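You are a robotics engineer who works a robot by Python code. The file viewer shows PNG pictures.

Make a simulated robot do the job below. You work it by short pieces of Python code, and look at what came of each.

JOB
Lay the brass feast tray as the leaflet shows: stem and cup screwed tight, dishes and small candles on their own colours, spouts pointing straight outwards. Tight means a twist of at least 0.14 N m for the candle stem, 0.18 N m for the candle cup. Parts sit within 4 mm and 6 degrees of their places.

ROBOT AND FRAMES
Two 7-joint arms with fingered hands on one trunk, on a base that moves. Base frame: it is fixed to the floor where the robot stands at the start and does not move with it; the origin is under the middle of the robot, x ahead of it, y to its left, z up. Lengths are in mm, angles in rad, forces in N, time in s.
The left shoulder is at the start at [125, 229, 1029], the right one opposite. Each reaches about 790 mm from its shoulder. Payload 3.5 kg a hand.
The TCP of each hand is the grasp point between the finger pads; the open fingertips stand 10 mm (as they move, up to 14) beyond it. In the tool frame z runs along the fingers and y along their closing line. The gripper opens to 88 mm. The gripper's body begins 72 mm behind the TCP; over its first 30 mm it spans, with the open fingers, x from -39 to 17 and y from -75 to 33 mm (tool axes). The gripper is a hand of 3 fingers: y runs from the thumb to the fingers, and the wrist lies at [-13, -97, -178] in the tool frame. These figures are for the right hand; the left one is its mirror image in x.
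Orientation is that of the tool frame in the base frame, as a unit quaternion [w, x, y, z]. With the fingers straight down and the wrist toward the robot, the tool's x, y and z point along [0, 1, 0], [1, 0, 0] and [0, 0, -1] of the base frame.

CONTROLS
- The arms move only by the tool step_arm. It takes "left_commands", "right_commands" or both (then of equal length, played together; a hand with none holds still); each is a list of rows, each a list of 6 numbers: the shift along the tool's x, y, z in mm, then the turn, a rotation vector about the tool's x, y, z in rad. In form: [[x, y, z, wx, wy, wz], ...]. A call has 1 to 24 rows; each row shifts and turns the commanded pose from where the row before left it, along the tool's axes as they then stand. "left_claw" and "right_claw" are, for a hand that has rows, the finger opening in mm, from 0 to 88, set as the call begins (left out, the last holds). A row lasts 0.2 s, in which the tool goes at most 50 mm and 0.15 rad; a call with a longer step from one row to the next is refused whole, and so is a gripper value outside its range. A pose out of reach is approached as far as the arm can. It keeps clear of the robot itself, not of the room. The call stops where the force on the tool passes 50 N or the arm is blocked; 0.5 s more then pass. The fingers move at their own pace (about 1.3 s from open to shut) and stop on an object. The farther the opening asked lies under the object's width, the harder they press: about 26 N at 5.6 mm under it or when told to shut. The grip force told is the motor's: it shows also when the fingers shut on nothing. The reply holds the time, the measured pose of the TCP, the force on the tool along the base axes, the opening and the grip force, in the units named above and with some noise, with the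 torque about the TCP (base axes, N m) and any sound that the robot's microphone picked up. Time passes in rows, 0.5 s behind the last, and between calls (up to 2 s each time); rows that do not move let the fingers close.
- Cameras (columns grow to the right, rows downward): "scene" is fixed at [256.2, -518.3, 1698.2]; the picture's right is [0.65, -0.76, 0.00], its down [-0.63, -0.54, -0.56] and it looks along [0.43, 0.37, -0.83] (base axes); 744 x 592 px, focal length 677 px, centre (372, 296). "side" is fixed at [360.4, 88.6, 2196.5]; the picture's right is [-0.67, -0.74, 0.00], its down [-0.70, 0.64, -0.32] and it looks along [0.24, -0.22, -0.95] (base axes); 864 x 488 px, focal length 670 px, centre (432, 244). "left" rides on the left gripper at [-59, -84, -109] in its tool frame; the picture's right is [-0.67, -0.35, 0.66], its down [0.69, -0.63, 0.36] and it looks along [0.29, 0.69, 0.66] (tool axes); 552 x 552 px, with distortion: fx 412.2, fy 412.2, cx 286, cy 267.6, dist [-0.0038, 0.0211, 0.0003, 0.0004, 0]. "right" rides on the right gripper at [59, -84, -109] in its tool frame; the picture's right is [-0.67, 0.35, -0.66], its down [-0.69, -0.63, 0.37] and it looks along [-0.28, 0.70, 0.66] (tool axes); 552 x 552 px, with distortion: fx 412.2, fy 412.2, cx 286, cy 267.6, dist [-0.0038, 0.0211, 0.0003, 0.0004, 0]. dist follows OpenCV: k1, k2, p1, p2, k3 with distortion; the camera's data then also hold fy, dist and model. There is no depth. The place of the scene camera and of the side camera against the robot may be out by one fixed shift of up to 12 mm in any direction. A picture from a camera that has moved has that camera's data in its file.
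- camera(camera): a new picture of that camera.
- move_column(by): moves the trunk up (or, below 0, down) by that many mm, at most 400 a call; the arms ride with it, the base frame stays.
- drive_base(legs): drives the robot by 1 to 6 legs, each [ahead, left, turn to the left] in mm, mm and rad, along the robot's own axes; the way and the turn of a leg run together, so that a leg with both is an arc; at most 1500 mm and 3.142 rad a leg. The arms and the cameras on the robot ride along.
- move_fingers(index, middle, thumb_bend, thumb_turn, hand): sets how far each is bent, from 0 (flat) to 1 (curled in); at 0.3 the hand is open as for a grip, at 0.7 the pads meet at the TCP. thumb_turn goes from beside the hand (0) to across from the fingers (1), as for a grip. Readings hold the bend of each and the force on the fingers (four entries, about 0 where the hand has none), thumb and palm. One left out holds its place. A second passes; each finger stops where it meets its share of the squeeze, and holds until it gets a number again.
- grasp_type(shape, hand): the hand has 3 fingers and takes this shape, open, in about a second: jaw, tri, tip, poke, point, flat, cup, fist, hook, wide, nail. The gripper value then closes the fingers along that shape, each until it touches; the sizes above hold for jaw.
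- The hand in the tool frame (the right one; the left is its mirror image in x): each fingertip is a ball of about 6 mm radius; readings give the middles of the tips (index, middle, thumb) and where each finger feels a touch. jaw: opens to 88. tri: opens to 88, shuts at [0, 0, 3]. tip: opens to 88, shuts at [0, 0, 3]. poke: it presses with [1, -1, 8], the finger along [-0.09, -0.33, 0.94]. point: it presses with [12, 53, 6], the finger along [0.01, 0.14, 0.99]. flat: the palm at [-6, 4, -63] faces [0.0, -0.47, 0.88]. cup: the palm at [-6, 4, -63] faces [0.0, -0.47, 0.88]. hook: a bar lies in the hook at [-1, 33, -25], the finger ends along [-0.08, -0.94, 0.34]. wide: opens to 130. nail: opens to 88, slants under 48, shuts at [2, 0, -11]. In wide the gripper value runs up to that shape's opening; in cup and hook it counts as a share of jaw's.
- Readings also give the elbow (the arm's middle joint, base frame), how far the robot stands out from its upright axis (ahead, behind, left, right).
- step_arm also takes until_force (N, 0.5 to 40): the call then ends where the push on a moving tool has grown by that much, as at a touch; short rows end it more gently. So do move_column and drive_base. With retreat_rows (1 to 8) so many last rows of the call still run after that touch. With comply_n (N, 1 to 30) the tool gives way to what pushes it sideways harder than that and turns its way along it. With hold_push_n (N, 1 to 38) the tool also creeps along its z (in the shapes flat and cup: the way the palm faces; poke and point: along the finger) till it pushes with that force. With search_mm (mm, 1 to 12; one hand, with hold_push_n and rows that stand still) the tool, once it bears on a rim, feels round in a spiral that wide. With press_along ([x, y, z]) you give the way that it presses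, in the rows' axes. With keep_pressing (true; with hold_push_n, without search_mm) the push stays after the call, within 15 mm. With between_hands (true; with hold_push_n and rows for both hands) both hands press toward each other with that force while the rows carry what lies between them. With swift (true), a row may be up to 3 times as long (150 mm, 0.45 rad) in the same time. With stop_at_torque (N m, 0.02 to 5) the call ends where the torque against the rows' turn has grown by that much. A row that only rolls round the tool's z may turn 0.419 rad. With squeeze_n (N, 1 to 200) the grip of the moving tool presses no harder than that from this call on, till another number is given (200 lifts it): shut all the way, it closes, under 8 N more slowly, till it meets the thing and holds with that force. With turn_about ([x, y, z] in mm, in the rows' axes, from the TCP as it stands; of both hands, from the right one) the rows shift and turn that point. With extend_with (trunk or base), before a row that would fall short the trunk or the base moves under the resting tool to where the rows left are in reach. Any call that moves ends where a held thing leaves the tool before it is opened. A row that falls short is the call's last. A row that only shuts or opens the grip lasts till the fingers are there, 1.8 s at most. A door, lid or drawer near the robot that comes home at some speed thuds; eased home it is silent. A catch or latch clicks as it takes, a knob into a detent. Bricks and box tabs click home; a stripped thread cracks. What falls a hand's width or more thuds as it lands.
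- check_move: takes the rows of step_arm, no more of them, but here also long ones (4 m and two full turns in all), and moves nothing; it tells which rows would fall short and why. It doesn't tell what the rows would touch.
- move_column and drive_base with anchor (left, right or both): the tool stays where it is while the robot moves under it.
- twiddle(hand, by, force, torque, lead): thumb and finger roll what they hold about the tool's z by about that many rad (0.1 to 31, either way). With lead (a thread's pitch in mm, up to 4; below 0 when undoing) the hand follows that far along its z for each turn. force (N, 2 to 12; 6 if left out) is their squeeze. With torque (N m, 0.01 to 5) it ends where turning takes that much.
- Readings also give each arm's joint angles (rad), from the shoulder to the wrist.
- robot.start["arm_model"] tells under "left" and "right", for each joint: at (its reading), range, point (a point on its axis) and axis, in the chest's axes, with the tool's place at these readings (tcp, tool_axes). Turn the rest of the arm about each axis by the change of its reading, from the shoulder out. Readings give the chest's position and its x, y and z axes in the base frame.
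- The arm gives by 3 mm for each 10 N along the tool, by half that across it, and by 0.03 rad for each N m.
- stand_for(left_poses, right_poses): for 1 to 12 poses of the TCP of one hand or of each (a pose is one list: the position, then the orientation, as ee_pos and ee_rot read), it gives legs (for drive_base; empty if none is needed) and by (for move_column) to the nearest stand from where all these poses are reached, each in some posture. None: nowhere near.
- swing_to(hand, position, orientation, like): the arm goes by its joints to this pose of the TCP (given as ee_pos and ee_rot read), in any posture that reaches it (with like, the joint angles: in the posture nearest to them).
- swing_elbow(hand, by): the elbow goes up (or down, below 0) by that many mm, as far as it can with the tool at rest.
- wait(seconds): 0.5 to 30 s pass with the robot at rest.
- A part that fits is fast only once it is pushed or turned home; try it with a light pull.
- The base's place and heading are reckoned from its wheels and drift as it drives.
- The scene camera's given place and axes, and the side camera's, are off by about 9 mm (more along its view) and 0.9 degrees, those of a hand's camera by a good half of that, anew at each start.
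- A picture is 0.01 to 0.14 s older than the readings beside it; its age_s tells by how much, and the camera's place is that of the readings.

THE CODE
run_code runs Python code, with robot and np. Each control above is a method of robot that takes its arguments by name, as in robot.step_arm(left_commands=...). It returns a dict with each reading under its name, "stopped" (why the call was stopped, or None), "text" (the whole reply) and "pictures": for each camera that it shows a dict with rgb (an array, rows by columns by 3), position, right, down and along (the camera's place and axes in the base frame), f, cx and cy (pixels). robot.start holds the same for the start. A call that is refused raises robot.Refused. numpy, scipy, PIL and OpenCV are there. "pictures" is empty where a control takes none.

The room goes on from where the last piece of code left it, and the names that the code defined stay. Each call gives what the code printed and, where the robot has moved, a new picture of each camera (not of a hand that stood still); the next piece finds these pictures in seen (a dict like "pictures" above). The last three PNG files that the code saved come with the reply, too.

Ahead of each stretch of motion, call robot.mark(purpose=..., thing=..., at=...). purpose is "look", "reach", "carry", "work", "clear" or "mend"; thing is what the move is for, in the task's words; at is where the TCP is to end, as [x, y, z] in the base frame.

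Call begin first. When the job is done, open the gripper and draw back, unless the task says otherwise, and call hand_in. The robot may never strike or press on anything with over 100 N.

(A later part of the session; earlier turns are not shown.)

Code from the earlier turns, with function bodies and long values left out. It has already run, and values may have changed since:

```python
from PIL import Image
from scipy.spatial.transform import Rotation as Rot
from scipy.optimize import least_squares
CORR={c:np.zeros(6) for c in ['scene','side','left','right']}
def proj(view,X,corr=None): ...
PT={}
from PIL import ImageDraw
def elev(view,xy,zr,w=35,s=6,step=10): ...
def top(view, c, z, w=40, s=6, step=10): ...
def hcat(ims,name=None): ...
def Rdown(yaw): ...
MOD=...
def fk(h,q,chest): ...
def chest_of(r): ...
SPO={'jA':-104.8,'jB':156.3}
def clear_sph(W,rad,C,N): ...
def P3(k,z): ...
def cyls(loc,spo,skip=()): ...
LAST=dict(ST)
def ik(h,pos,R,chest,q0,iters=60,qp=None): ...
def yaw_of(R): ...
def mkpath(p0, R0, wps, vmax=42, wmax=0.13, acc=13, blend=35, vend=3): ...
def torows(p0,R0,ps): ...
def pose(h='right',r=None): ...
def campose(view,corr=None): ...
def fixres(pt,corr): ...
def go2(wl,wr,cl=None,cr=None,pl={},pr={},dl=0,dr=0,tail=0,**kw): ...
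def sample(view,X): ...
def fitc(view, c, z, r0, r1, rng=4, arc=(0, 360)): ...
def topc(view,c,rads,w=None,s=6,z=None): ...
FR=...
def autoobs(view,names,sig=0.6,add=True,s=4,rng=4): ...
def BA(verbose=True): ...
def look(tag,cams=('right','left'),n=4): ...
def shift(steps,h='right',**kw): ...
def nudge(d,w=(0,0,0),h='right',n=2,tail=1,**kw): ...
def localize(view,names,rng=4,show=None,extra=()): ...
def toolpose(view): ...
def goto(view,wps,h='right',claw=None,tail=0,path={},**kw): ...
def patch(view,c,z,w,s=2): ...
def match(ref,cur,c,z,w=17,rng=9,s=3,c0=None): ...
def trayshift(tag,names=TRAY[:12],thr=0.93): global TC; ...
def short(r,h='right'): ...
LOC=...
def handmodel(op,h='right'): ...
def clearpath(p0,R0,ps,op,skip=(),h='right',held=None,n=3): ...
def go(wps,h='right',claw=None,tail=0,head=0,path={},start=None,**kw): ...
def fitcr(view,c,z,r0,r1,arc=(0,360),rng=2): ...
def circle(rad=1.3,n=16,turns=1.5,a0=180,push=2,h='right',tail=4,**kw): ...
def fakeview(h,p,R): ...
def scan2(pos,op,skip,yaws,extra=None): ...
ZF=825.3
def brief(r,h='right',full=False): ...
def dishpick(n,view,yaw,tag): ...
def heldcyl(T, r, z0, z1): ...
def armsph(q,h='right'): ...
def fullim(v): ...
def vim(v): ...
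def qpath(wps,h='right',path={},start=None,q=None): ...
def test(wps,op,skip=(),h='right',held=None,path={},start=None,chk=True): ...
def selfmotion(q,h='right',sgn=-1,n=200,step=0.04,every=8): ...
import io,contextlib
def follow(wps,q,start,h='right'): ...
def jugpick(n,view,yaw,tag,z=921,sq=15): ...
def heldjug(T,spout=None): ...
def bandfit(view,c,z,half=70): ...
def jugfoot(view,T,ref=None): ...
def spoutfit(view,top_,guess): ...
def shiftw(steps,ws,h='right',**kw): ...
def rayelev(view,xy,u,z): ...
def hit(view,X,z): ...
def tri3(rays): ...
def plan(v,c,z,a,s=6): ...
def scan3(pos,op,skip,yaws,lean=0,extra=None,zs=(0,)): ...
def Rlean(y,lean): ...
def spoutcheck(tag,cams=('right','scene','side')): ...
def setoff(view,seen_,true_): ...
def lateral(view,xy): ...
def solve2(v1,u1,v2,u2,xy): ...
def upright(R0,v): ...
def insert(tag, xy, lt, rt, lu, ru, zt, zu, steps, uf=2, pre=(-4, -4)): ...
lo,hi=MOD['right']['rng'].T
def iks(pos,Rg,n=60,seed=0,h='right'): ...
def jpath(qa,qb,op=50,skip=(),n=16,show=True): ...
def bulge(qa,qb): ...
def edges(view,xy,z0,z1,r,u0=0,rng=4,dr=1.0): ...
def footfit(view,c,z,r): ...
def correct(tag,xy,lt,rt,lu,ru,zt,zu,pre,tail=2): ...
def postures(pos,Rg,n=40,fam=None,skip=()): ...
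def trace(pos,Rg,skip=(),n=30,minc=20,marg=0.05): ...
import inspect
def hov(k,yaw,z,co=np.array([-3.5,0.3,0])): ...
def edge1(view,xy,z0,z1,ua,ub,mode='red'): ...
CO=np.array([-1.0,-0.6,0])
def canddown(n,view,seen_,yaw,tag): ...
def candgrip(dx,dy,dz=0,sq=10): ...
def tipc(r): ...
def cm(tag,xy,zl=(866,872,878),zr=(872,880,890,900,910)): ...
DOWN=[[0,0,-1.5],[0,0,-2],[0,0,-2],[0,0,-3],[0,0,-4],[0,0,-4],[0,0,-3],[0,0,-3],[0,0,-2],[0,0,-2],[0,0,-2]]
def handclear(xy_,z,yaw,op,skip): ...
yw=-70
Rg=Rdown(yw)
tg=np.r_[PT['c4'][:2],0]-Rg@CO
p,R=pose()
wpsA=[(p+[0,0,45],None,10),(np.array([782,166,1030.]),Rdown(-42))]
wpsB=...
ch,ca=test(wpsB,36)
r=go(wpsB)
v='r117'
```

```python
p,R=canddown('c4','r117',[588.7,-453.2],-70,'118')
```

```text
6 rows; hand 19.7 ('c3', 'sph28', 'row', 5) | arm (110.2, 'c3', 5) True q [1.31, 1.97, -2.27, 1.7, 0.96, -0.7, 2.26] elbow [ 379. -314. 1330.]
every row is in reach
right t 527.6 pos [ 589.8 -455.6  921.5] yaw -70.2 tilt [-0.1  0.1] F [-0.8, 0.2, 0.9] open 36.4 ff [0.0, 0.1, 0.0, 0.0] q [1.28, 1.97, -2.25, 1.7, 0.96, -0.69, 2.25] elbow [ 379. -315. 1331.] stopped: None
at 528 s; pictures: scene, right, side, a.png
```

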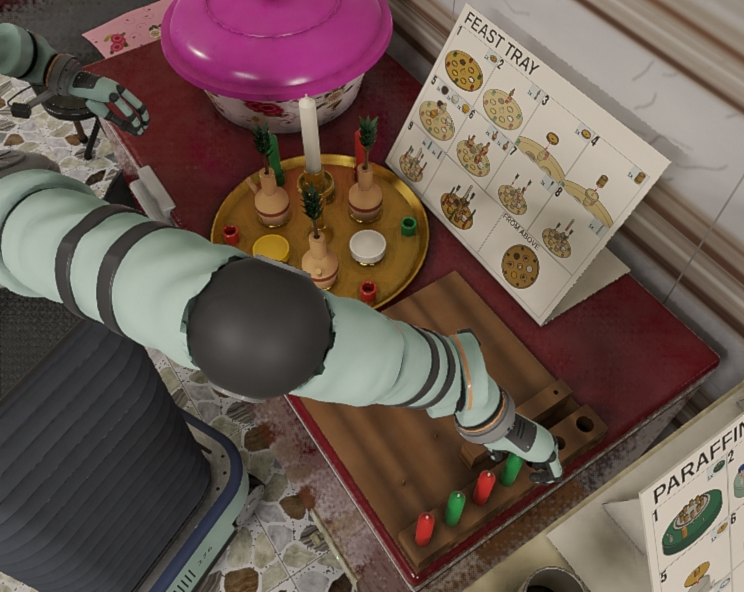

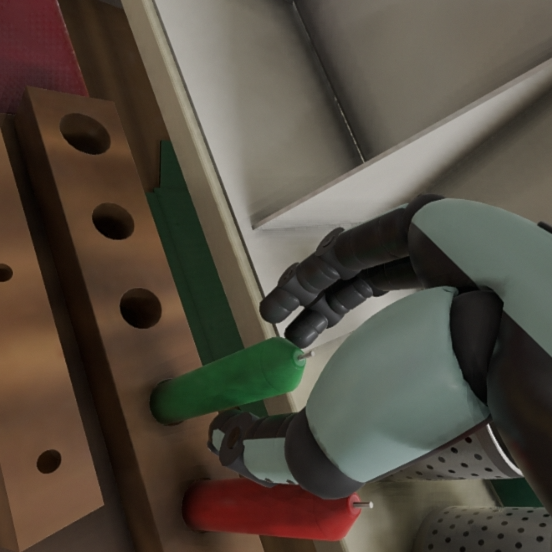

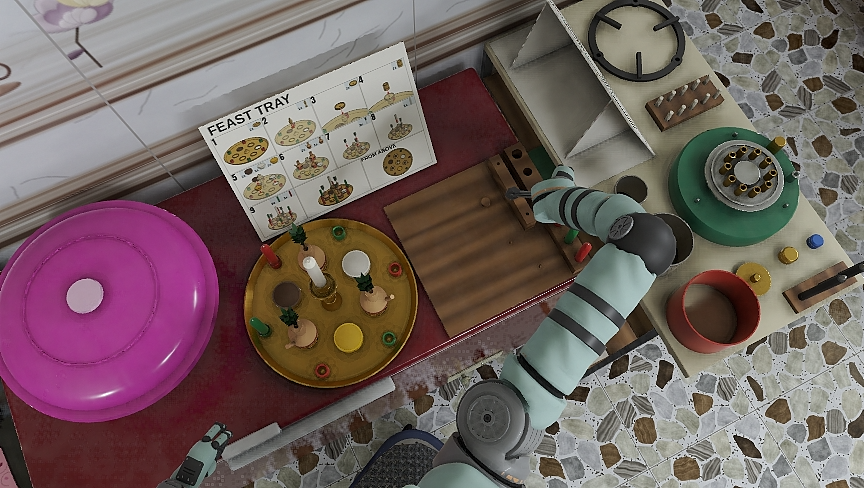

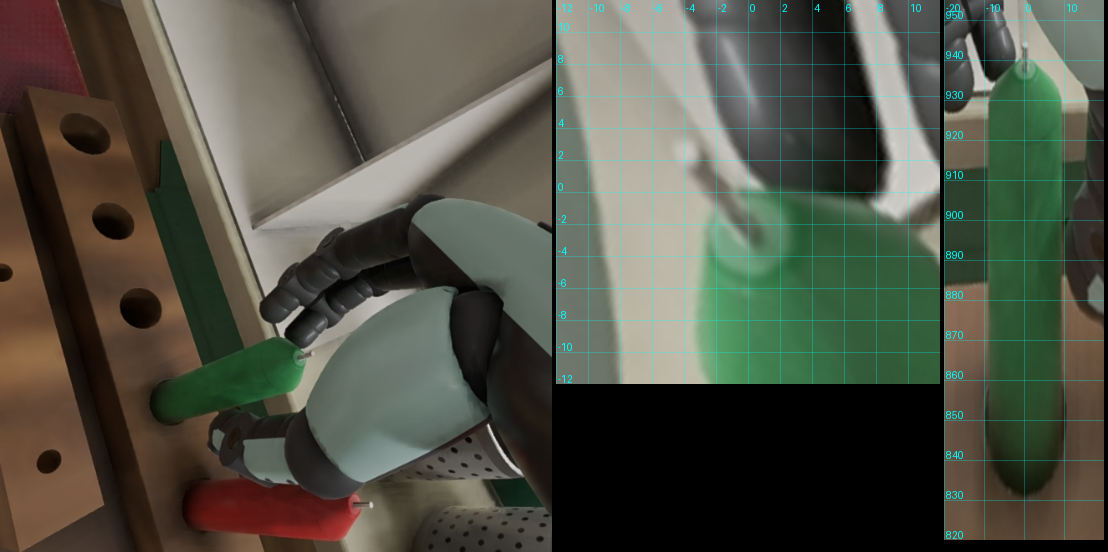

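```python
r,cc=candgrip(0,-1.0,0)
ff=r['right_finger forces']; assert ff[4]>3 and ff[0]+ff[1]>3
robot.mark(purpose='carry',thing='green small candle',at=[844,-81,951])
r=shift([[0,0,3]]+[[0,0,6]]*6,until_force=5); cc=tipc(r)
co=np.r_[cc,0]; HB=np.array([[co[0],co[1],z,9] for z in range(-10,93,8)])
p,R=pose()
yaw=42; t,Rg=hov('G2',yaw,951,co)
wps=[(p+[12,25,30],Rdown(-68),25),(np.array([760,-290,1000]),Rdown(-25),100),(np.array([835,-150,1000]),Rdown(30),50),(np.r_[t[:2],990],Rg,20),(t,Rg)]
test(wps,9,skip=('c4',),held=HB); qpath(wps)
```

```text
right t 530.1 pos [ 588.6 -454.8  921.5] yaw -70.2 tilt [-0.   0.1] F [0.18, -0.05, -0.2] open 10.1 ff [5.2, 1.7, 6.6, 0.0] q [1.29, 1.98, -2.25, 1.71, 0.95, -0.7, 2.26] elbow [ 376. -314. 1333.] stopped: None
   > right_touch: [[4.5, 5.5, 3.0], [-7.1, 3.3, 3.5], [-0.1, -10.9, 1.9]]
tips [[5.1, 10.4], [-9.8, 6.6], [0.0, -14.8]] centre [-0.1 -1.6] [0.7 0.4 0.9]
right t 532.2 pos [ 589.1 -453.5  960.4] yaw -70.1 tilt [-0.   0.1] F [-0.4, 0.4, 0.1] open 10.8 ff [7.7, 3.5, 9.5, 0.1] q [1.31, 2.1, -2.14, 1.77, 1.1, -0.8, 2.07] elbow [ 346. -314. 1342.] stopped: None
   > right_touch: [[3.6, 7.0, 2.9], [-6.1, 4.2, 3.0], [0.5, -11.4, 2.0]]
centre [-0.1 -2. ] [1.2 0.6 1.5]
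21 rows; hand 8.8 ('G2', 'held', 'row', 20) | arm (107.2, 's3', 20) True q [1.28, 1.34, -1.68, 1.42, 2.27, -0.51, -0.43] elbow [ 546. -241. 1267.]
every row is in reach
0 [ 591. -449.  966.] -70 [1.32, 2.1, -2.12, 1.78, 1.12, -0.83, 2.07] True [ 344. -314. 1343.]
1 [ 598. -437.  980.] -68 [1.34, 2.13, -2.08, 1.83, 1.15, -0.89, 2.04] True [ 336. -313. 1345.]
2 [ 617. -415.  991.] -64 [1.36, 2.13, -2.03, 1.88, 1.16, -0.93, 1.99] True [ 336. -313. 1345.]
3 [ 643. -392.  993.] -57 [1.38, 2.09, -2.01, 1.89, 1.14, -0.91, 1.93] True [ 349. -313. 1343.]
4 [ 669. -369.  995.] -50 [1.4, 2.04, -1.99, 1.88, 1.14, -0.88, 1.85] True [ 364. -313. 1340.]
5 [ 695. -346.  996.] -42 [1.41, 1.99, -1.98, 1.87, 1.14, -0.84, 1.76] True [ 380. -312. 1338.]
6 [ 720. -324.  998.] -35 [1.42, 1.93, -1.96, 1.85, 1.15, -0.79, 1.65] True [ 397. -309. 1335.]
7 [ 741. -303.  999.] -28 [1.44, 1.88, -1.95, 1.82, 1.17, -0.73, 1.53] True [ 412. -306. 1333.]
8 [ 759. -282.  999.] -21 [1.45, 1.84, -1.94, 1.79, 1.21, -0.67, 1.4] True [ 425. -303. 1331.]
9 [ 773. -263. 1000.] -14 [1.46, 1.8, -1.94, 1.76, 1.26, -0.61, 1.24] True [ 437. -299. 1329.]
10 [ 785. -244. 1000.] -7 [1.47, 1.76, -1.94, 1.74, 1.33, -0.55, 1.06] True [ 447. -296. 1327.]
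11 [ 794. -226. 1000.] 0 [1.48, 1.73, -1.94, 1.71, 1.45, -0.49, 0.84] True [ 457. -292. 1326.]
12 [ 804. -208. 1000.] 7 [1.49, 1.69, -1.94, 1.68, 1.6, -0.45, 0.59] True [ 468. -287. 1324.]
13 [ 814. -190. 1000.] 14 [1.48, 1.64, -1.92, 1.63, 1.81, -0.44, 0.31] True [ 480. -281. 1321.]
14 [ 823. -172. 1000.] 21 [1.44, 1.6, -1.86, 1.58, 2.01, -0.46, 0.04] True [ 492. -276. 1315.]
15 [ 832. -150.  999.] 29 [1.4, 1.54, -1.78, 1.53, 2.17, -0.51, -0.17] True [ 505. -269. 1306.]
16 [ 840. -117.  995.] 36 [1.37, 1.47, -1.73, 1.5, 2.24, -0.55, -0.29] True [ 521. -259. 1297.]
17 [845. -86. 987.] 41 [1.36, 1.41, -1.7, 1.48, 2.26, -0.57, -0.35] True [ 536. -248. 1289.]
18 [846. -79. 967.] 42 [1.31, 1.36, -1.69, 1.45, 2.27, -0.54, -0.4] True [ 543. -243. 1276.]
19 [846. -79. 954.] 42 [1.29, 1.34, -1.68, 1.43, 2.27, -0.52, -0.42] True [ 545. -241. 1269.]
20 [846. -79. 951.] 42 [1.28, 1.34, -1.68, 1.42, 2.27, -0.51, -0.43] True [ 546. -241. 1267.]
at 532 s; pictures: scene, right, side
```

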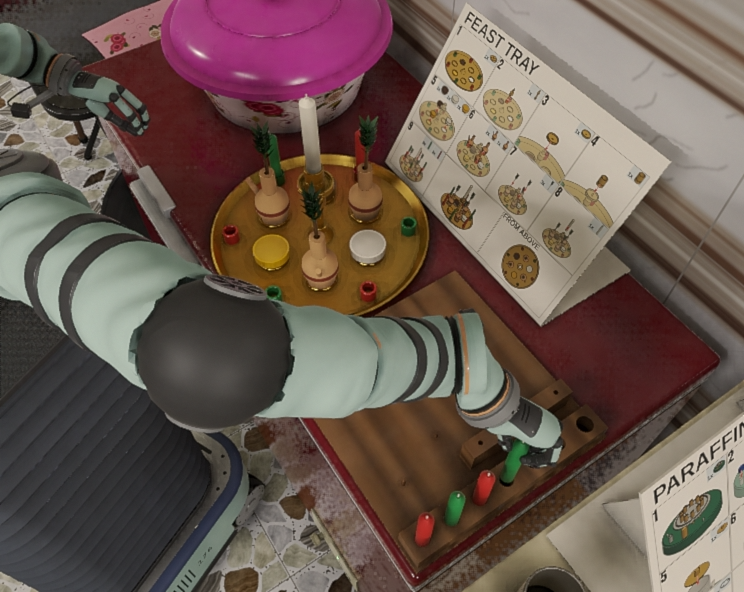

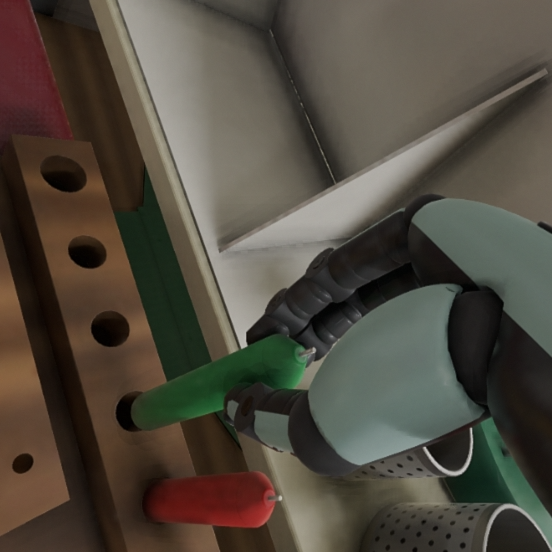

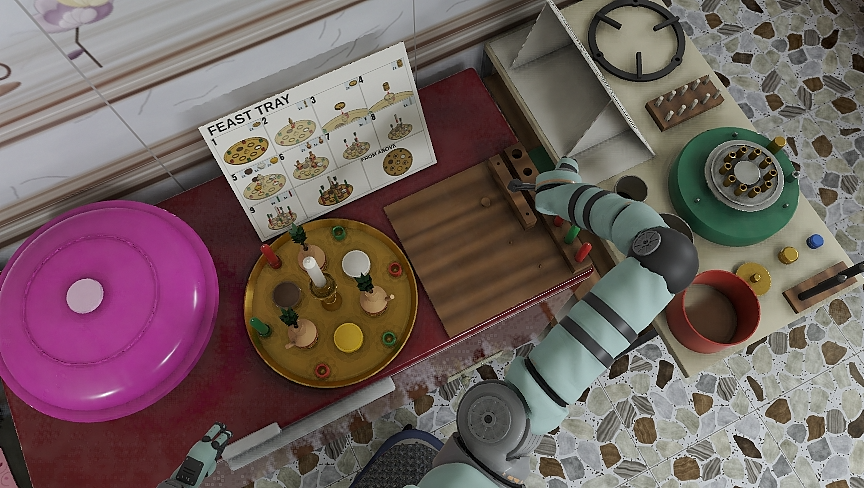

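```python
r=go(wps,path=dict(vend=2),tail=1); cc=tipc(r)
look('119',['right','left','scene']); xy=PT['G2']; CORR['v_l119']=CORR['v_l114'].copy()
cs=fitc('r119',xy,847.2,*FR['G'][:2],4); print(cs)
hcat([elev('l119',xy,(820,970),w=25,s=5,step=10),elev('sc119',xy,(820,970),w=25,s=5,step=10),elev('r119',xy,(800,970),w=25,s=5,step=10),topc('r119',cs,[9.5,13],w=20,s=12)],'a.png')
```

```text
right t 537.1 pos [846.9 -79.1 947.4] yaw 41.6 tilt [-0.1  0. ] F [0.4, 0.4, -0.8] open 10.4 ff [7.5, 2.9, 9.1, 0.0] q [1.23, 1.35, -1.6, 1.44, 2.21, -0.53, -0.37] elbow [ 541. -244. 1263.] stopped: None
   > right_touch: [[2.6, 7.3, 3.0], [-7.1, 3.9, 2.2], [-0.4, -9.9, 2.3]]
centre [-1.5 -2.2] [0.3 0.2 0.4]
[843.1 -79.8 847.2]
at 537 s; pictures: scene, right, side, a.png
```

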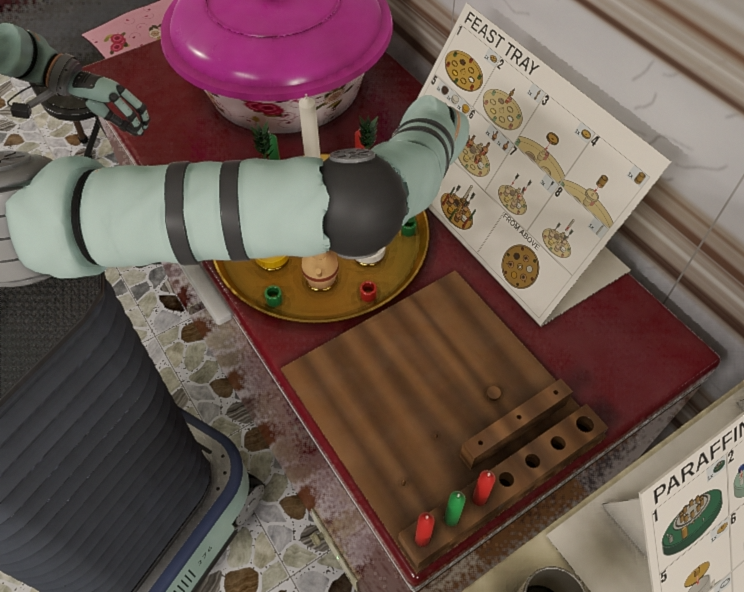

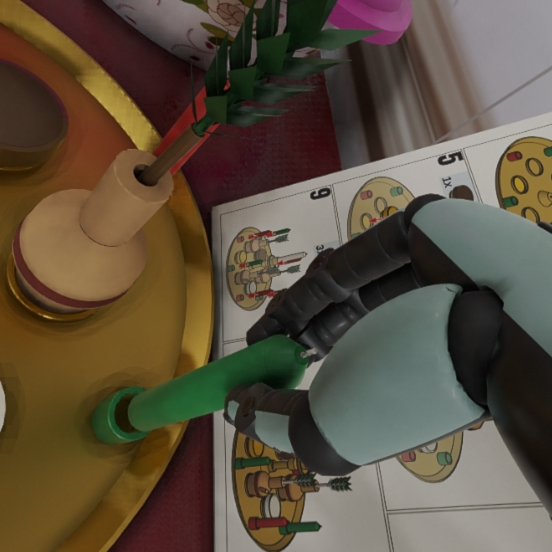

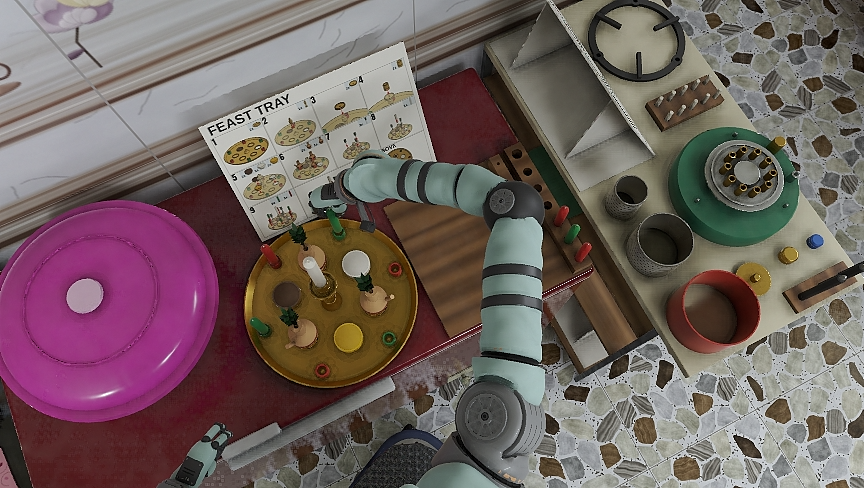

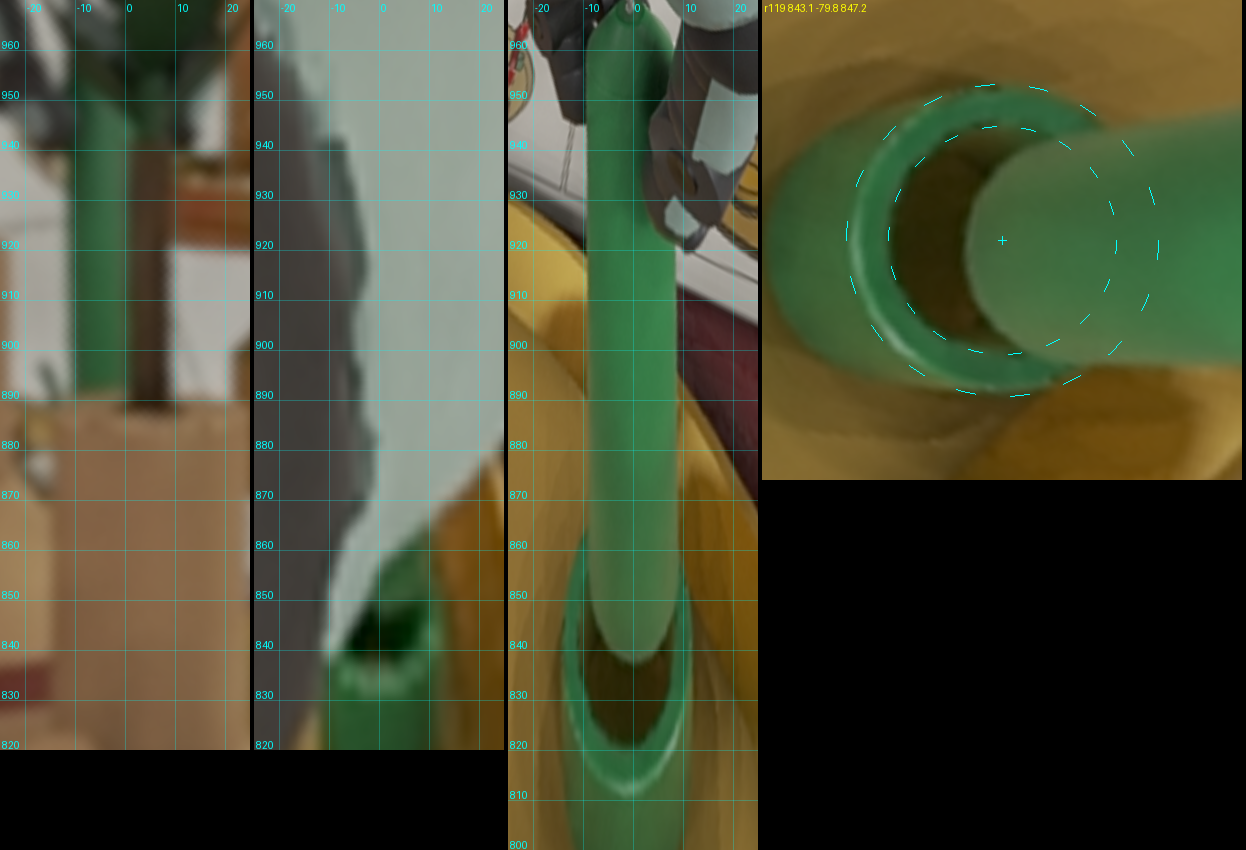

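```python
print('R candle',[(z,[float(x) for x in edges('r119',xy,z-3,z+3,8.9,u0=0)[:2]]) for z in (872,880,890,900,910)])
print('R socket',[(z,[float(x) for x in edges('r119',xy,z-2,z+2,12.7)[:2]]) for z in(836,840,844)], lateral('r119',xy))
def correct2(tag,tipd,topd,L,pre,tail=2):
    p,R=toolpose('r'+tag); tipd=np.array(tipd,float); topd=np.array(topd,float); sl=(tipd-topd)/L; w=np.array([-sl[1],sl[0],0]); ps=[];pp=p.copy();RR=R.copy();n=len(pre)
    for dz in pre: pp=pp+[-topd[0]/n,-topd[1]/n,dz]; RR=Rot.from_rotvec(w/n).as_matrix()@RR; ps.append((pp,RR))
    r=robot.step_arm(right_commands=torows(p,R,ps)+[[0.]*6]*tail); brief(r); return r
r=correct2('119',(1.4,-1.3),(2.6,-0.7),90,(-3,-3))
look('120',['right','left','scene'])
cs=fitc('r120',xy,847.2,*FR['G'][:2],4); print(cs)
print('R candle',[(z,[float(x) for x in edges('r120',xy,z-3,z+3,8.9,u0=0)[:2]]) for z in (872,880,890,900,910)])
print('R socket',[(z,[float(x) for x in edges('r120',xy,z-2,z+2,12.7)[:2]]) for z in(836,840,844)])
hcat([elev('sc120',xy,(820,900),w=20,s=8,step=5),elev('r120',xy,(810,890),w=20,s=8,step=5),topc('r120',cs,[9.5,13],w=20,s=14)],'a.png')
```

```text
R candle [(872, [0.1, 9.0]), (880, [0.0, 8.8]), (890, [-0.1, 9.0]), (900, [-0.2, 9.1]), (910, [-0.1, 8.9])]
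R socket [(836, [-1.2, 13.1]), (840, [-1.1, 13.0]), (844, [-0.9, 12.8])] [ 0.1 -1. ]
right t 538.0 pos [844.4 -80.  943.9] yaw 42.1 tilt [0.6 0. ] F [-0.21, 0.28, 0.49] open 9.6 ff [6.6, 3.3, 8.4, 0.0] q [1.22, 1.36, -1.6, 1.46, 2.19, -0.5, -0.38] elbow [ 540. -245. 1262.] stopped: None
   > right_touch: [[3.3, 5.6, 3.3], [-6.2, 4.0, 2.9], [-1.2, -10.7, 1.9]]
[845.  -81.5 847.2]
R candle [(872, [0.5, 9.0]), (880, [0.6, 9.0]), (890, [0.7, 9.0]), (900, [0.7, 9.1]), (910, [0.7, 9.0])]
R socket [(836, [0.9, 13.0]), (840, [0.8, 13.1]), (844, [0.9, 13.0])]
at 538 s; pictures: scene, right, side, a.png
```

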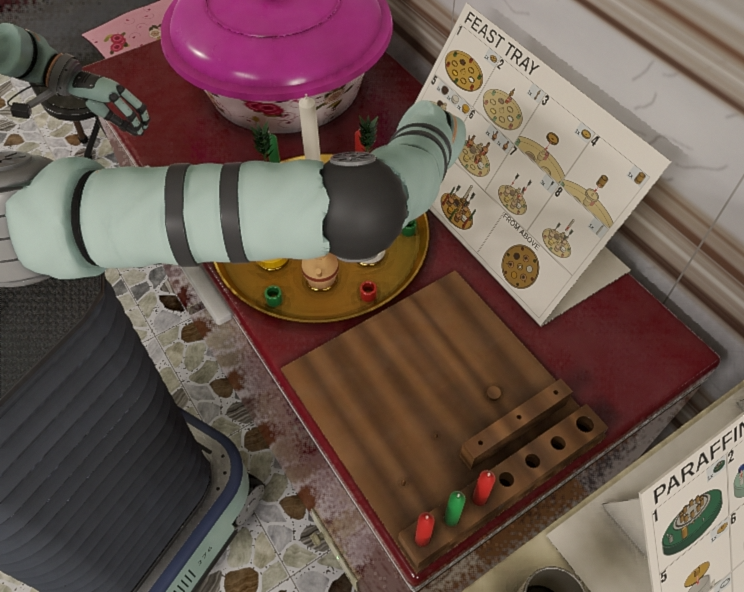

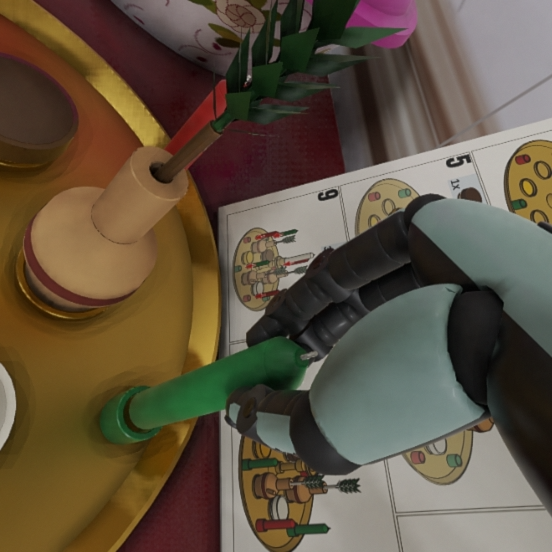

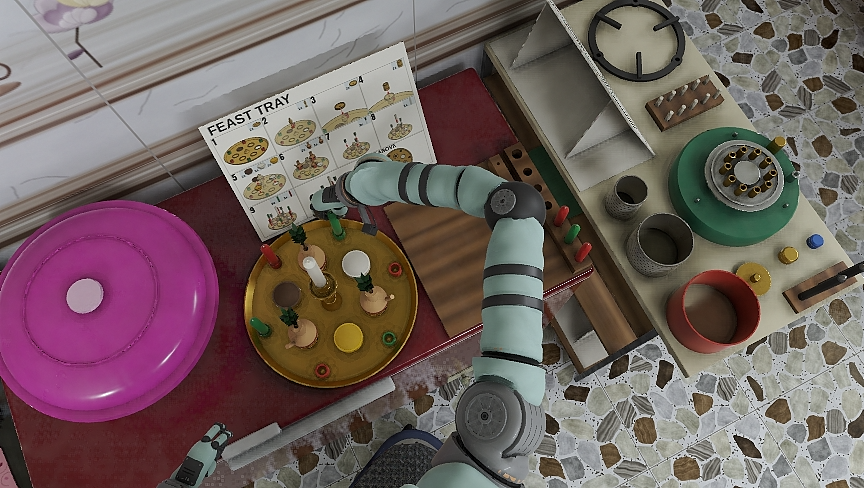

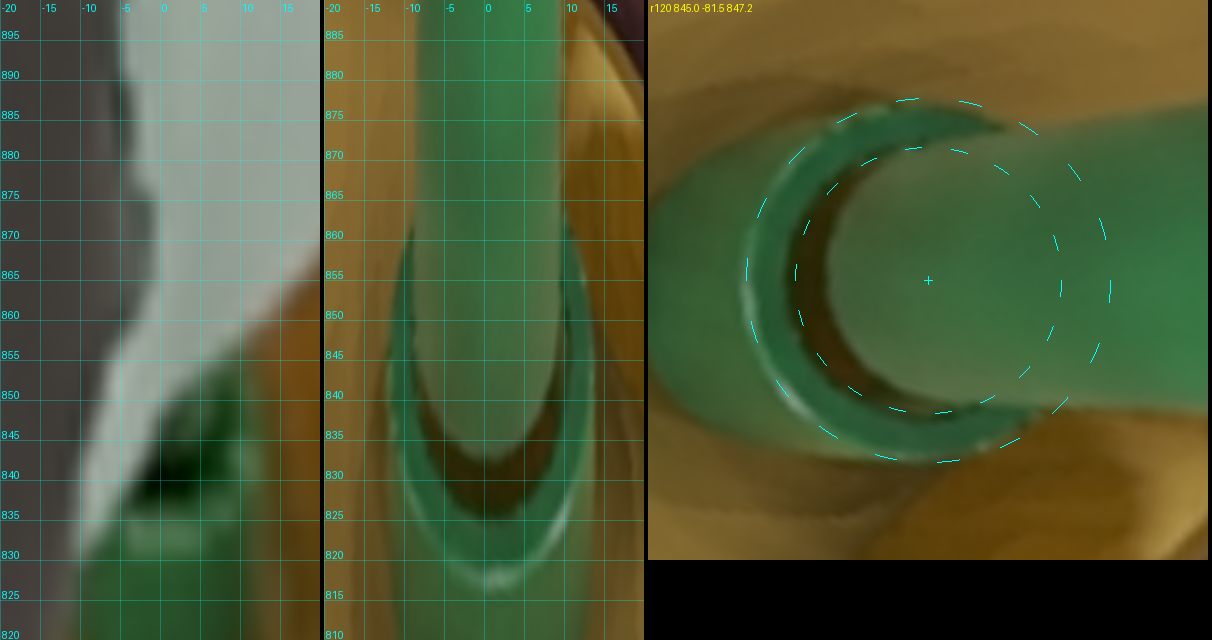

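```python
D=[list(d) for d in DOWN]+[[0,0,-1.5]]; D[0][1]=-0.4
r=shift(D,until_force=2.5)
look('121',['right'])
hcat([elev('r121',xy,(810,950),w=20,s=5,step=5),top('r121',xy,847.2,20,14,5)],'a.png')
```

```text
right t 540.9 pos [843.9 -80.2 916.5] yaw 41.9 tilt [ 0.6 -0.1] F [0.7, 1.1, 0.6] open 9.1 ff [7.9, 2.4, 9.3, 0.1] q [1.15, 1.32, -1.58, 1.42, 2.18, -0.47, -0.43] elbow [ 545. -242. 1246.] stopped: stopped in row 12 (right hand): the force on the tool changed by as much as was asked; the commanded pose now lies on the row's line, as far along as the tool got
   > right_touch: [[3.4, 5.2, 3.0], [-7.2, 4.0, 3.8], [-0.5, -9.1, 2.3]]
at 541 s; pictures: scene, right, side, a.png
```

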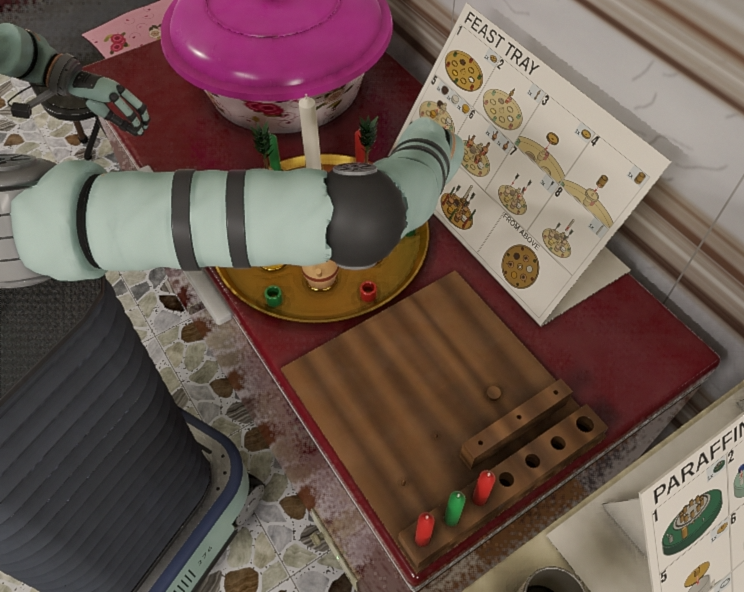

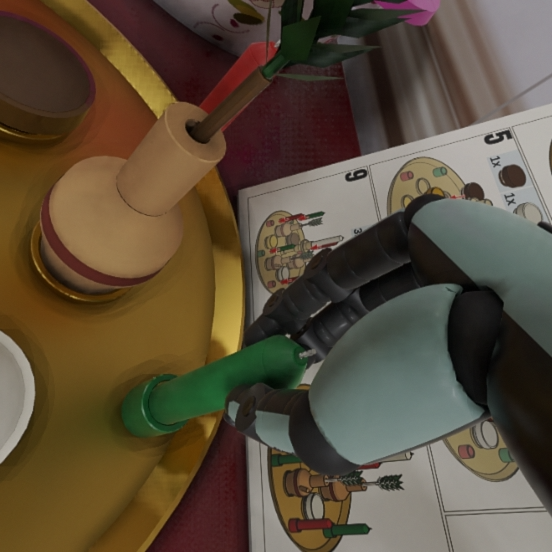

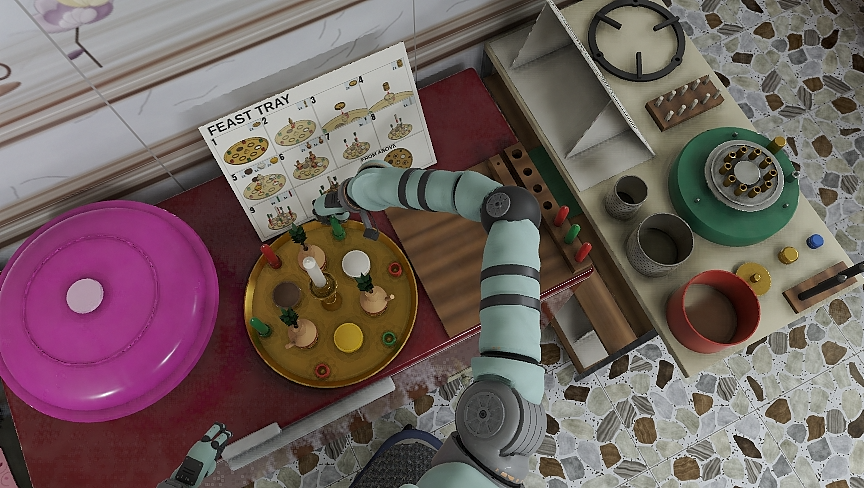

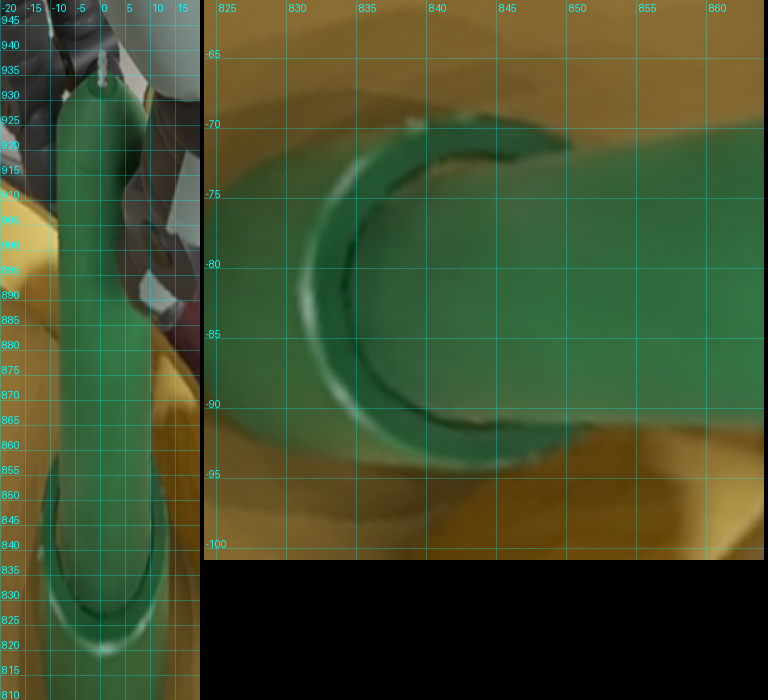

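```python
LOC['c4']=P3('G2',ZF)
def sim(q,p0,R0,wps,skip=(),held=None,op=36,verbose=False):
    ps=mkpath(p0,R0,wps); C,N=cyls(LOC,SPO,skip); w=(1e9,''); okk=True; Q=[]
    for p_,R_ in ps:
        q,ok=ik('right',p_,R_,chest_of(LAST),q); okk&=ok; S=armsph(q); c=clear_sph(S[:,:3],S[:,3],C,N); Q.append(q)
        if c[0]<w[0]: w=(round(float(c[0])),c[1])
    Q=np.array(Q); c=clearpath(p0,R0,ps,op,skip,'right',held); marg=np.minimum(Q-lo,hi-Q).min(0)
    print('   n',len(ps),'ok',okk,'hand',round(float(c[0])),c[1],'arm',w,'marg %.2f j%d'%(marg.min(),marg.argmin()+1),'maxdq %.2f'%np.abs(np.diff(Q,axis=0)).max(),'q',q.round(2).tolist(),fk('right',q,chest_of(LAST))[2][3].round())
    return q,ps[-1][0],ps[-1][1]
print(lo,hi)
def topick(n,yw,frm):
    Rg=Rdown(yw); tg=np.r_[PT[n][:2],0]-Rg@CO; return [(tg+[12,20,1005],Rg,35),(tg+[0,0,972],Rg,1),(tg+[0,0,922],Rg)]
p,R=pose(); q0=np.array(LAST['right_joint angles']); pA=p+[0,0,60]
q0,_=ik('right',pA,R,chest_of(LAST),q0)
with contextlib.redirect_stdout(io.StringIO()): o=selfmotion(q0,sgn=-1,n=70,every=1000)
for j in(0,15,28,40):
  for yw in(-70,50):
    q=o[j]; print('elbow',fk('right',q,chest_of(LAST))[2][3].round(),'pick yaw',yw)
    q,p1,R1_=sim(q,pA,R,[(np.array([820,-170,1000]),Rdown(30 if yw<0 else 45),60)]+topick('c3',yw,None),skip=('c3','c4'))
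    t,Rg=hov('R3',58,917,CO)
    q,p1,R1_=sim(q,p1,R1_,[(p1+[0,0,40],None,5),(p1+[10,30,80],None,30),(np.array([585,-200,1010]),Rdown(20 if yw<0 else 55),80),(np.array([565,-40,1010]),Rdown(58),60),(np.array([590,80,1005]),Rg,50),(np.r_[t[:2],990],Rg,20),(t,Rg)],skip=('c3',),op=9)
```

```text
[-1.2 -0.4 -2.6  0.  -2.9 -2.9 -3. ] [3.  2.6 2.6 2.5 2.9 2.9 3. ]
elbow [ 535. -250. 1273.] pick yaw -70
   n 22 ok True hand 20 c2 arm (109, 'c2') marg 0.29 j2 maxdq 0.29 q [1.2, 2.07, -2.23, 1.84, 0.8, -0.71, 2.38] [ 351. -312. 1340.]
   n 29 ok False hand 20 c2 arm (81, 's3') marg 0.03 j2 maxdq 0.80 q [-1.12, 2.54, 0.64, 2.27, 2.83, 0.27, -1.17] [ 527. -189. 1373.]
elbow [ 535. -250. 1273.] pick yaw 50
   n 17 ok True hand 24 c2 arm (117, 'c2') marg 0.03 j5 maxdq 0.82 q [-0.56, 1.34, 0.26, 0.97, 2.77, -1.54, -1.33] [ 304. -329. 1195.]
   n 21 ok False hand 22 c2 arm (91, 's3') marg 0.03 j2 maxdq 0.49 q [-1.12, 2.54, 0.67, 2.27, 0.09, -0.27, 1.86] [ 528. -189. 1374.]
elbow [ 523. -260. 1233.] pick yaw -70
   n 22 ok True hand 20 c2 arm (109, 'c2') marg 0.32 j2 maxdq 0.26 q [0.64, 2.04, -1.72, 1.85, 0.78, -0.66, 2.48] [ 368. -308. 1349.]
   n 29 ok False hand 20 c2 arm (91, 's3') marg 0.03 j2 maxdq 0.56 q [-1.12, 2.54, 0.67, 2.27, 0.09, -0.27, 1.86] [ 528. -189. 1374.]
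elbow [ 523. -260. 1233.] pick yaw 50
   n 17 ok True hand 24 c2 arm (117, 'c2') marg 0.03 j5 maxdq 0.83 q [-0.56, 1.34, 0.26, 0.97, 2.77, -1.54, -1.33] [ 304. -329. 1195.]
   n 21 ok False hand 22 c2 arm (91, 's3') marg 0.03 j2 maxdq 0.49 q [-1.12, 2.54, 0.67, 2.27, 0.09, -0.27, 1.86] [ 528. -189. 1374.]
elbow [ 514. -260. 1191.] pick yaw -70
   n 22 ok True hand 20 c2 arm (109, 'c2') marg 0.29 j2 maxdq 0.27 q [0.25, 2.04, -1.36, 1.85, 0.76, -0.63, 2.54] [ 378. -305. 1354.]
   n 29 ok False hand 20 c2 arm (91, 's3') marg 0.03 j2 maxdq 0.46 q [-1.12, 2.54, 0.67, 2.27, 0.09, -0.27, 1.86] [ 528. -189. 1374.]
elbow [ 514. -260. 1191.] pick yaw 50
   n 17 ok True hand 24 c2 arm (117, 'c2') marg 0.03 j5 maxdq 0.40 q [-0.56, 1.34, 0.26, 0.97, 2.77, -1.54, -1.33] [ 304. -329. 1195.]
   n 21 ok False hand 22 c2 arm (91, 's3') marg 0.03 j2 maxdq 0.49 q [-1.12, 2.54, 0.67, 2.27, 0.09, -0.27, 1.86] [ 528. -189. 1374.]
elbow [ 507. -249. 1143.] pick yaw -70
   n 22 ok True hand 20 c2 arm (109, 'c2') marg 0.14 j1 maxdq 0.33 q [-0.88, 1.24, 0.47, 1.8, 1.01, -1.25, 1.86] [ 238. -323. 1208.]
   n 29 ok False hand 20 c2 arm (91, 's3') marg 0.03 j2 maxdq 0.53 q [-1.12, 2.54, 0.67, 2.27, 0.09, -0.27, 1.86] [ 528. -189. 1374.]
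elbow [ 507. -249. 1143.] pick yaw 50
   n 17 ok True hand 24 c2 arm (117, 'c2') marg 0.23 j5 maxdq 0.20 q [-0.48, 1.21, 0.47, 0.98, 2.54, -1.7, -1.18] [ 298. -322. 1161.]
   n 21 ok False hand 22 c2 arm (91, 's3') marg 0.03 j2 maxdq 0.60 q [-1.12, 2.54, 0.67, 2.27, 0.09, -0.27, 1.86] [ 528. -189. 1374.]
at 541 s; pictures: none, as the robot has not moved
```

```python
def sim(q,p0,R0,wps,skip=(),held=None,op=36,verbose=False,path={},pr=True):
    ps=mkpath(p0,R0,wps,**path); C,N=cyls(LOC,SPO,skip); w=(1e9,''); okk=True; Q=[]
    for p_,R_ in ps:
        q,ok=ik('right',p_,R_,chest_of(LAST),q); okk&=ok; S=armsph(q); c=clear_sph(S[:,:3],S[:,3],C,N); Q.append(q)
        if verbose: print('     ',p_.round(),round(yaw_of(R_)),q.round(2).tolist(),ok,fk('right',q,chest_of(LAST))[2][3].round())
        if c[0]<w[0]: w=(round(float(c[0])),c[1])
    Q=np.array(Q); c=clearpath(p0,R0,ps,op,skip,'right',held); marg=np.minimum(Q-lo,hi-Q).min(0)
    if pr: print('   n',len(ps),'ok',okk,'hand',round(float(c[0])),c[1],'arm',w,'marg %.2f j%d'%(marg.min(),marg.argmin()+1),'maxdq %.2f'%np.abs(np.diff(Q,axis=0)).max(),'q',q.round(2).tolist(),fk('right',q,chest_of(LAST))[2][3].round())
    return q,ps[-1][0],ps[-1][1]
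for j in(45,55,65):
    q=o[j]; yw=50; print('elbow',fk('right',q,chest_of(LAST))[2][3].round(),q.round(2))
    q,p1,R1_=sim(q,pA,R,[(np.array([820,-170,1000]),Rdown(45),60)]+topick('c3',yw,None),skip=('c3','c4'))
    t,Rg=hov('R3',58,917,CO)
    q,p1,R1_=sim(q,p1,R1_,[(p1+[0,0,40],None,5),(p1+[10,30,60],None,30),(np.array([610,-200,980]),Rdown(50),80),(np.array([590,-40,980]),Rdown(55),60),(np.array([590,80,980]),Rg,50),(np.r_[t[:2],975],Rg,20),(t,Rg)],skip=('c3',),op=9,held=HB,verbose=(j==55))
```

```text
elbow [ 506. -239. 1121.] [ 0.6  1.  -0.3  1.5  1.7 -1.3 -0. ]
   n 17 ok True hand 24 c2 arm (118, 'c2') marg 0.32 j5 maxdq 0.16 q [-0.42, 1.14, 0.59, 0.98, 2.43, -1.81, -1.09] [ 299. -315. 1142.]
   n 21 ok True hand -20 R3 arm (48, 's3') marg 0.03 j4 maxdq 0.21 q [0.37, 0.83, -0.62, 2.2, 1.17, -1.38, 0.56] [ 467. -210. 1047.]
elbow [ 506. -209. 1081.] [ 0.5  0.8 -0.1  1.4  1.6 -1.6  0. ]
   n 17 ok True hand 24 c2 arm (107, 'c1') marg 0.45 j5 maxdq 0.13 q [-0.29, 1.02, 0.79, 0.99, 2.26, -2.04, -0.95] [ 311. -301. 1108.]
      [ 546. -441.  929.] 50 [-0.3, 1.03, 0.8, 1.01, 2.28, -2.05, -0.93] True [ 309. -303. 1111.]
      [ 546. -441.  949.] 50 [-0.34, 1.06, 0.82, 1.04, 2.32, -2.06, -0.88] True [ 304. -307. 1121.]
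      [ 551. -425.  973.] 50 [-0.4, 1.06, 0.84, 1.18, 2.37, -2.05, -0.79] True [ 291. -309. 1127.]
      [ 562. -388.  982.] 50 [-0.45, 1.02, 0.84, 1.38, 2.35, -1.98, -0.68] True [ 277. -305. 1121.]
      [ 572. -349.  981.] 50 [-0.46, 0.98, 0.81, 1.55, 2.3, -1.9, -0.59] True [ 268. -300. 1112.]
      [ 582. -310.  981.] 50 [-0.46, 0.95, 0.78, 1.69, 2.24, -1.84, -0.5] True [ 265. -295. 1103.]
      [ 591. -272.  981.] 50 [-0.45, 0.93, 0.73, 1.82, 2.17, -1.77, -0.41] True [ 266. -291. 1096.]
      [ 599. -233.  980.] 50 [-0.43, 0.91, 0.67, 1.94, 2.1, -1.72, -0.32] True [ 269. -288. 1090.]
      [ 603. -193.  980.] 51 [-0.41, 0.91, 0.6, 2.05, 2.02, -1.67, -0.22] True [ 274. -285. 1084.]
      [ 603. -153.  980.] 52 [-0.38, 0.9, 0.52, 2.16, 1.95, -1.64, -0.12] True [ 280. -283. 1079.]
      [ 599. -113.  980.] 53 [-0.35, 0.9, 0.44, 2.26, 1.87, -1.61, -0.02] True [ 288. -280. 1074.]
      [595. -73. 980.] 54 [-0.3, 0.9, 0.34, 2.34, 1.78, -1.6, 0.09] True [ 302. -278. 1069.]
      [591. -34. 980.] 55 [-0.21, 0.9, 0.21, 2.41, 1.69, -1.59, 0.22] True [ 323. -273. 1062.]
      [590.   6. 980.] 56 [-0.1, 0.9, 0.05, 2.46, 1.59, -1.61, 0.36] True [ 351. -265. 1054.]
      [591.  46. 980.] 57 [0.03, 0.87, -0.12, 2.48, 1.51, -1.66, 0.5] True [ 385. -249. 1045.]
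      [600.  85. 979.] 58 [0.18, 0.81, -0.27, 2.45, 1.44, -1.71, 0.61] True [ 422. -225. 1035.]
      [624. 117. 976.] 58 [0.31, 0.74, -0.37, 2.35, 1.4, -1.74, 0.65] True [ 455. -196. 1028.]
      [638. 131. 955.] 58 [0.32, 0.67, -0.41, 2.26, 1.32, -1.7, 0.58] True [ 455. -178. 1015.]
      [638. 131. 933.] 58 [0.27, 0.64, -0.42, 2.22, 1.25, -1.65, 0.5] True [ 441. -175. 1005.]
      [638. 131. 920.] 58 [0.24, 0.62, -0.43, 2.2, 1.21, -1.61, 0.46] True [ 433. -173. 1000.]
      [638. 131. 917.] 58 [0.24, 0.62, -0.43, 2.19, 1.2, -1.6, 0.45] True [ 431. -172.  999.]
   n 21 ok True hand -20 R3 arm (50, 's3') marg 0.03 j4 maxdq 0.20 q [0.24, 0.62, -0.43, 2.19, 1.2, -1.6, 0.45] [ 431. -172.  999.]
elbow [ 511. -168. 1049.] [ 0.5  0.7  0.2  1.4  1.5 -1.8 -0. ]
   n 17 ok True hand 24 c2 arm (82, 's3') marg 0.52 j5 maxdq 0.12 q [-0.15, 0.92, 1.0, 1.0, 2.13, -2.29, -0.82] [ 333. -286. 1081.]
   n 21 ok True hand -20 R3 arm (51, 's3') marg 0.03 j4 maxdq 0.20 q [0.15, 0.34, -0.24, 2.19, 1.21, -1.86, 0.32] [ 394. -110.  960.]
at 541 s; pictures: none, as the robot has not moved
```

```python
look('121',['scene','side'])
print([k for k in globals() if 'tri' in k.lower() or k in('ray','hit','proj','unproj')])
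def tri2(obs):
    s=least_squares(lambda X:np.concatenate([proj(v,X)-np.array(u) for v,u in obs]),[600,-600,900]); return s.x.round(),s.fun.round(1)
print('leaflet corner',tri2([('sc121',(640,490)),('sd121',(653,153))]))
print('perforated pot',tri2([('sc121',(555,590)),('sd121',(631,189))]))
_=selfmotion(q0,sgn=-1,n=62,every=10)
```

```text
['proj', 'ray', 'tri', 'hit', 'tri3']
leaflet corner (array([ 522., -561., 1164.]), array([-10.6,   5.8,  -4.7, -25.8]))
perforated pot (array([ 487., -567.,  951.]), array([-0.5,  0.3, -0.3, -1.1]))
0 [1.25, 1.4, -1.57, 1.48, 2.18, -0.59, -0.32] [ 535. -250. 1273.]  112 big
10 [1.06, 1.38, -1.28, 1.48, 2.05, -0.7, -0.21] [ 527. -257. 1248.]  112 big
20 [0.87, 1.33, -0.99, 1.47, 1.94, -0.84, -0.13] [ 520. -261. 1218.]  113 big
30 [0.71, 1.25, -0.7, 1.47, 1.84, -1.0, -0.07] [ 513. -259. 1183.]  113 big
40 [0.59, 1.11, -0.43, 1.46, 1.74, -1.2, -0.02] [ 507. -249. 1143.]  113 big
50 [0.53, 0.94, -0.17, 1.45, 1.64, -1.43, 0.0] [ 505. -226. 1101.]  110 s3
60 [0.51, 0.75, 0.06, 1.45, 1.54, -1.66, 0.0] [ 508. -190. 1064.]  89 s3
at 541 s; pictures: none, as the robot has not moved
```

```python
def crop(v,box,s=4):
    im=vim(v).crop(box); im=im.resize((im.size[0]*s,im.size[1]*s),Image.BICUBIC); d=ImageDraw.Draw(im)
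    for x in range(box[0]//20*20+20,box[2],20): d.line([((x-box[0])*s,0),((x-box[0])*s,6)],fill='cyan'); d.text(((x-box[0])*s,6),str(x),fill='cyan')
    for y in range(box[1]//20*20+20,box[3],20): d.line([(0,(y-box[1])*s),(6,(y-box[1])*s)],fill='cyan'); d.text((8,(y-box[1])*s),str(y),fill='cyan')
    return im
hcat([crop('sc121',(500,400,744,592),3),crop('sd121',(480,0,740,290),3)],'a.png')
```

```text
at 541 s; pictures: a.png
```

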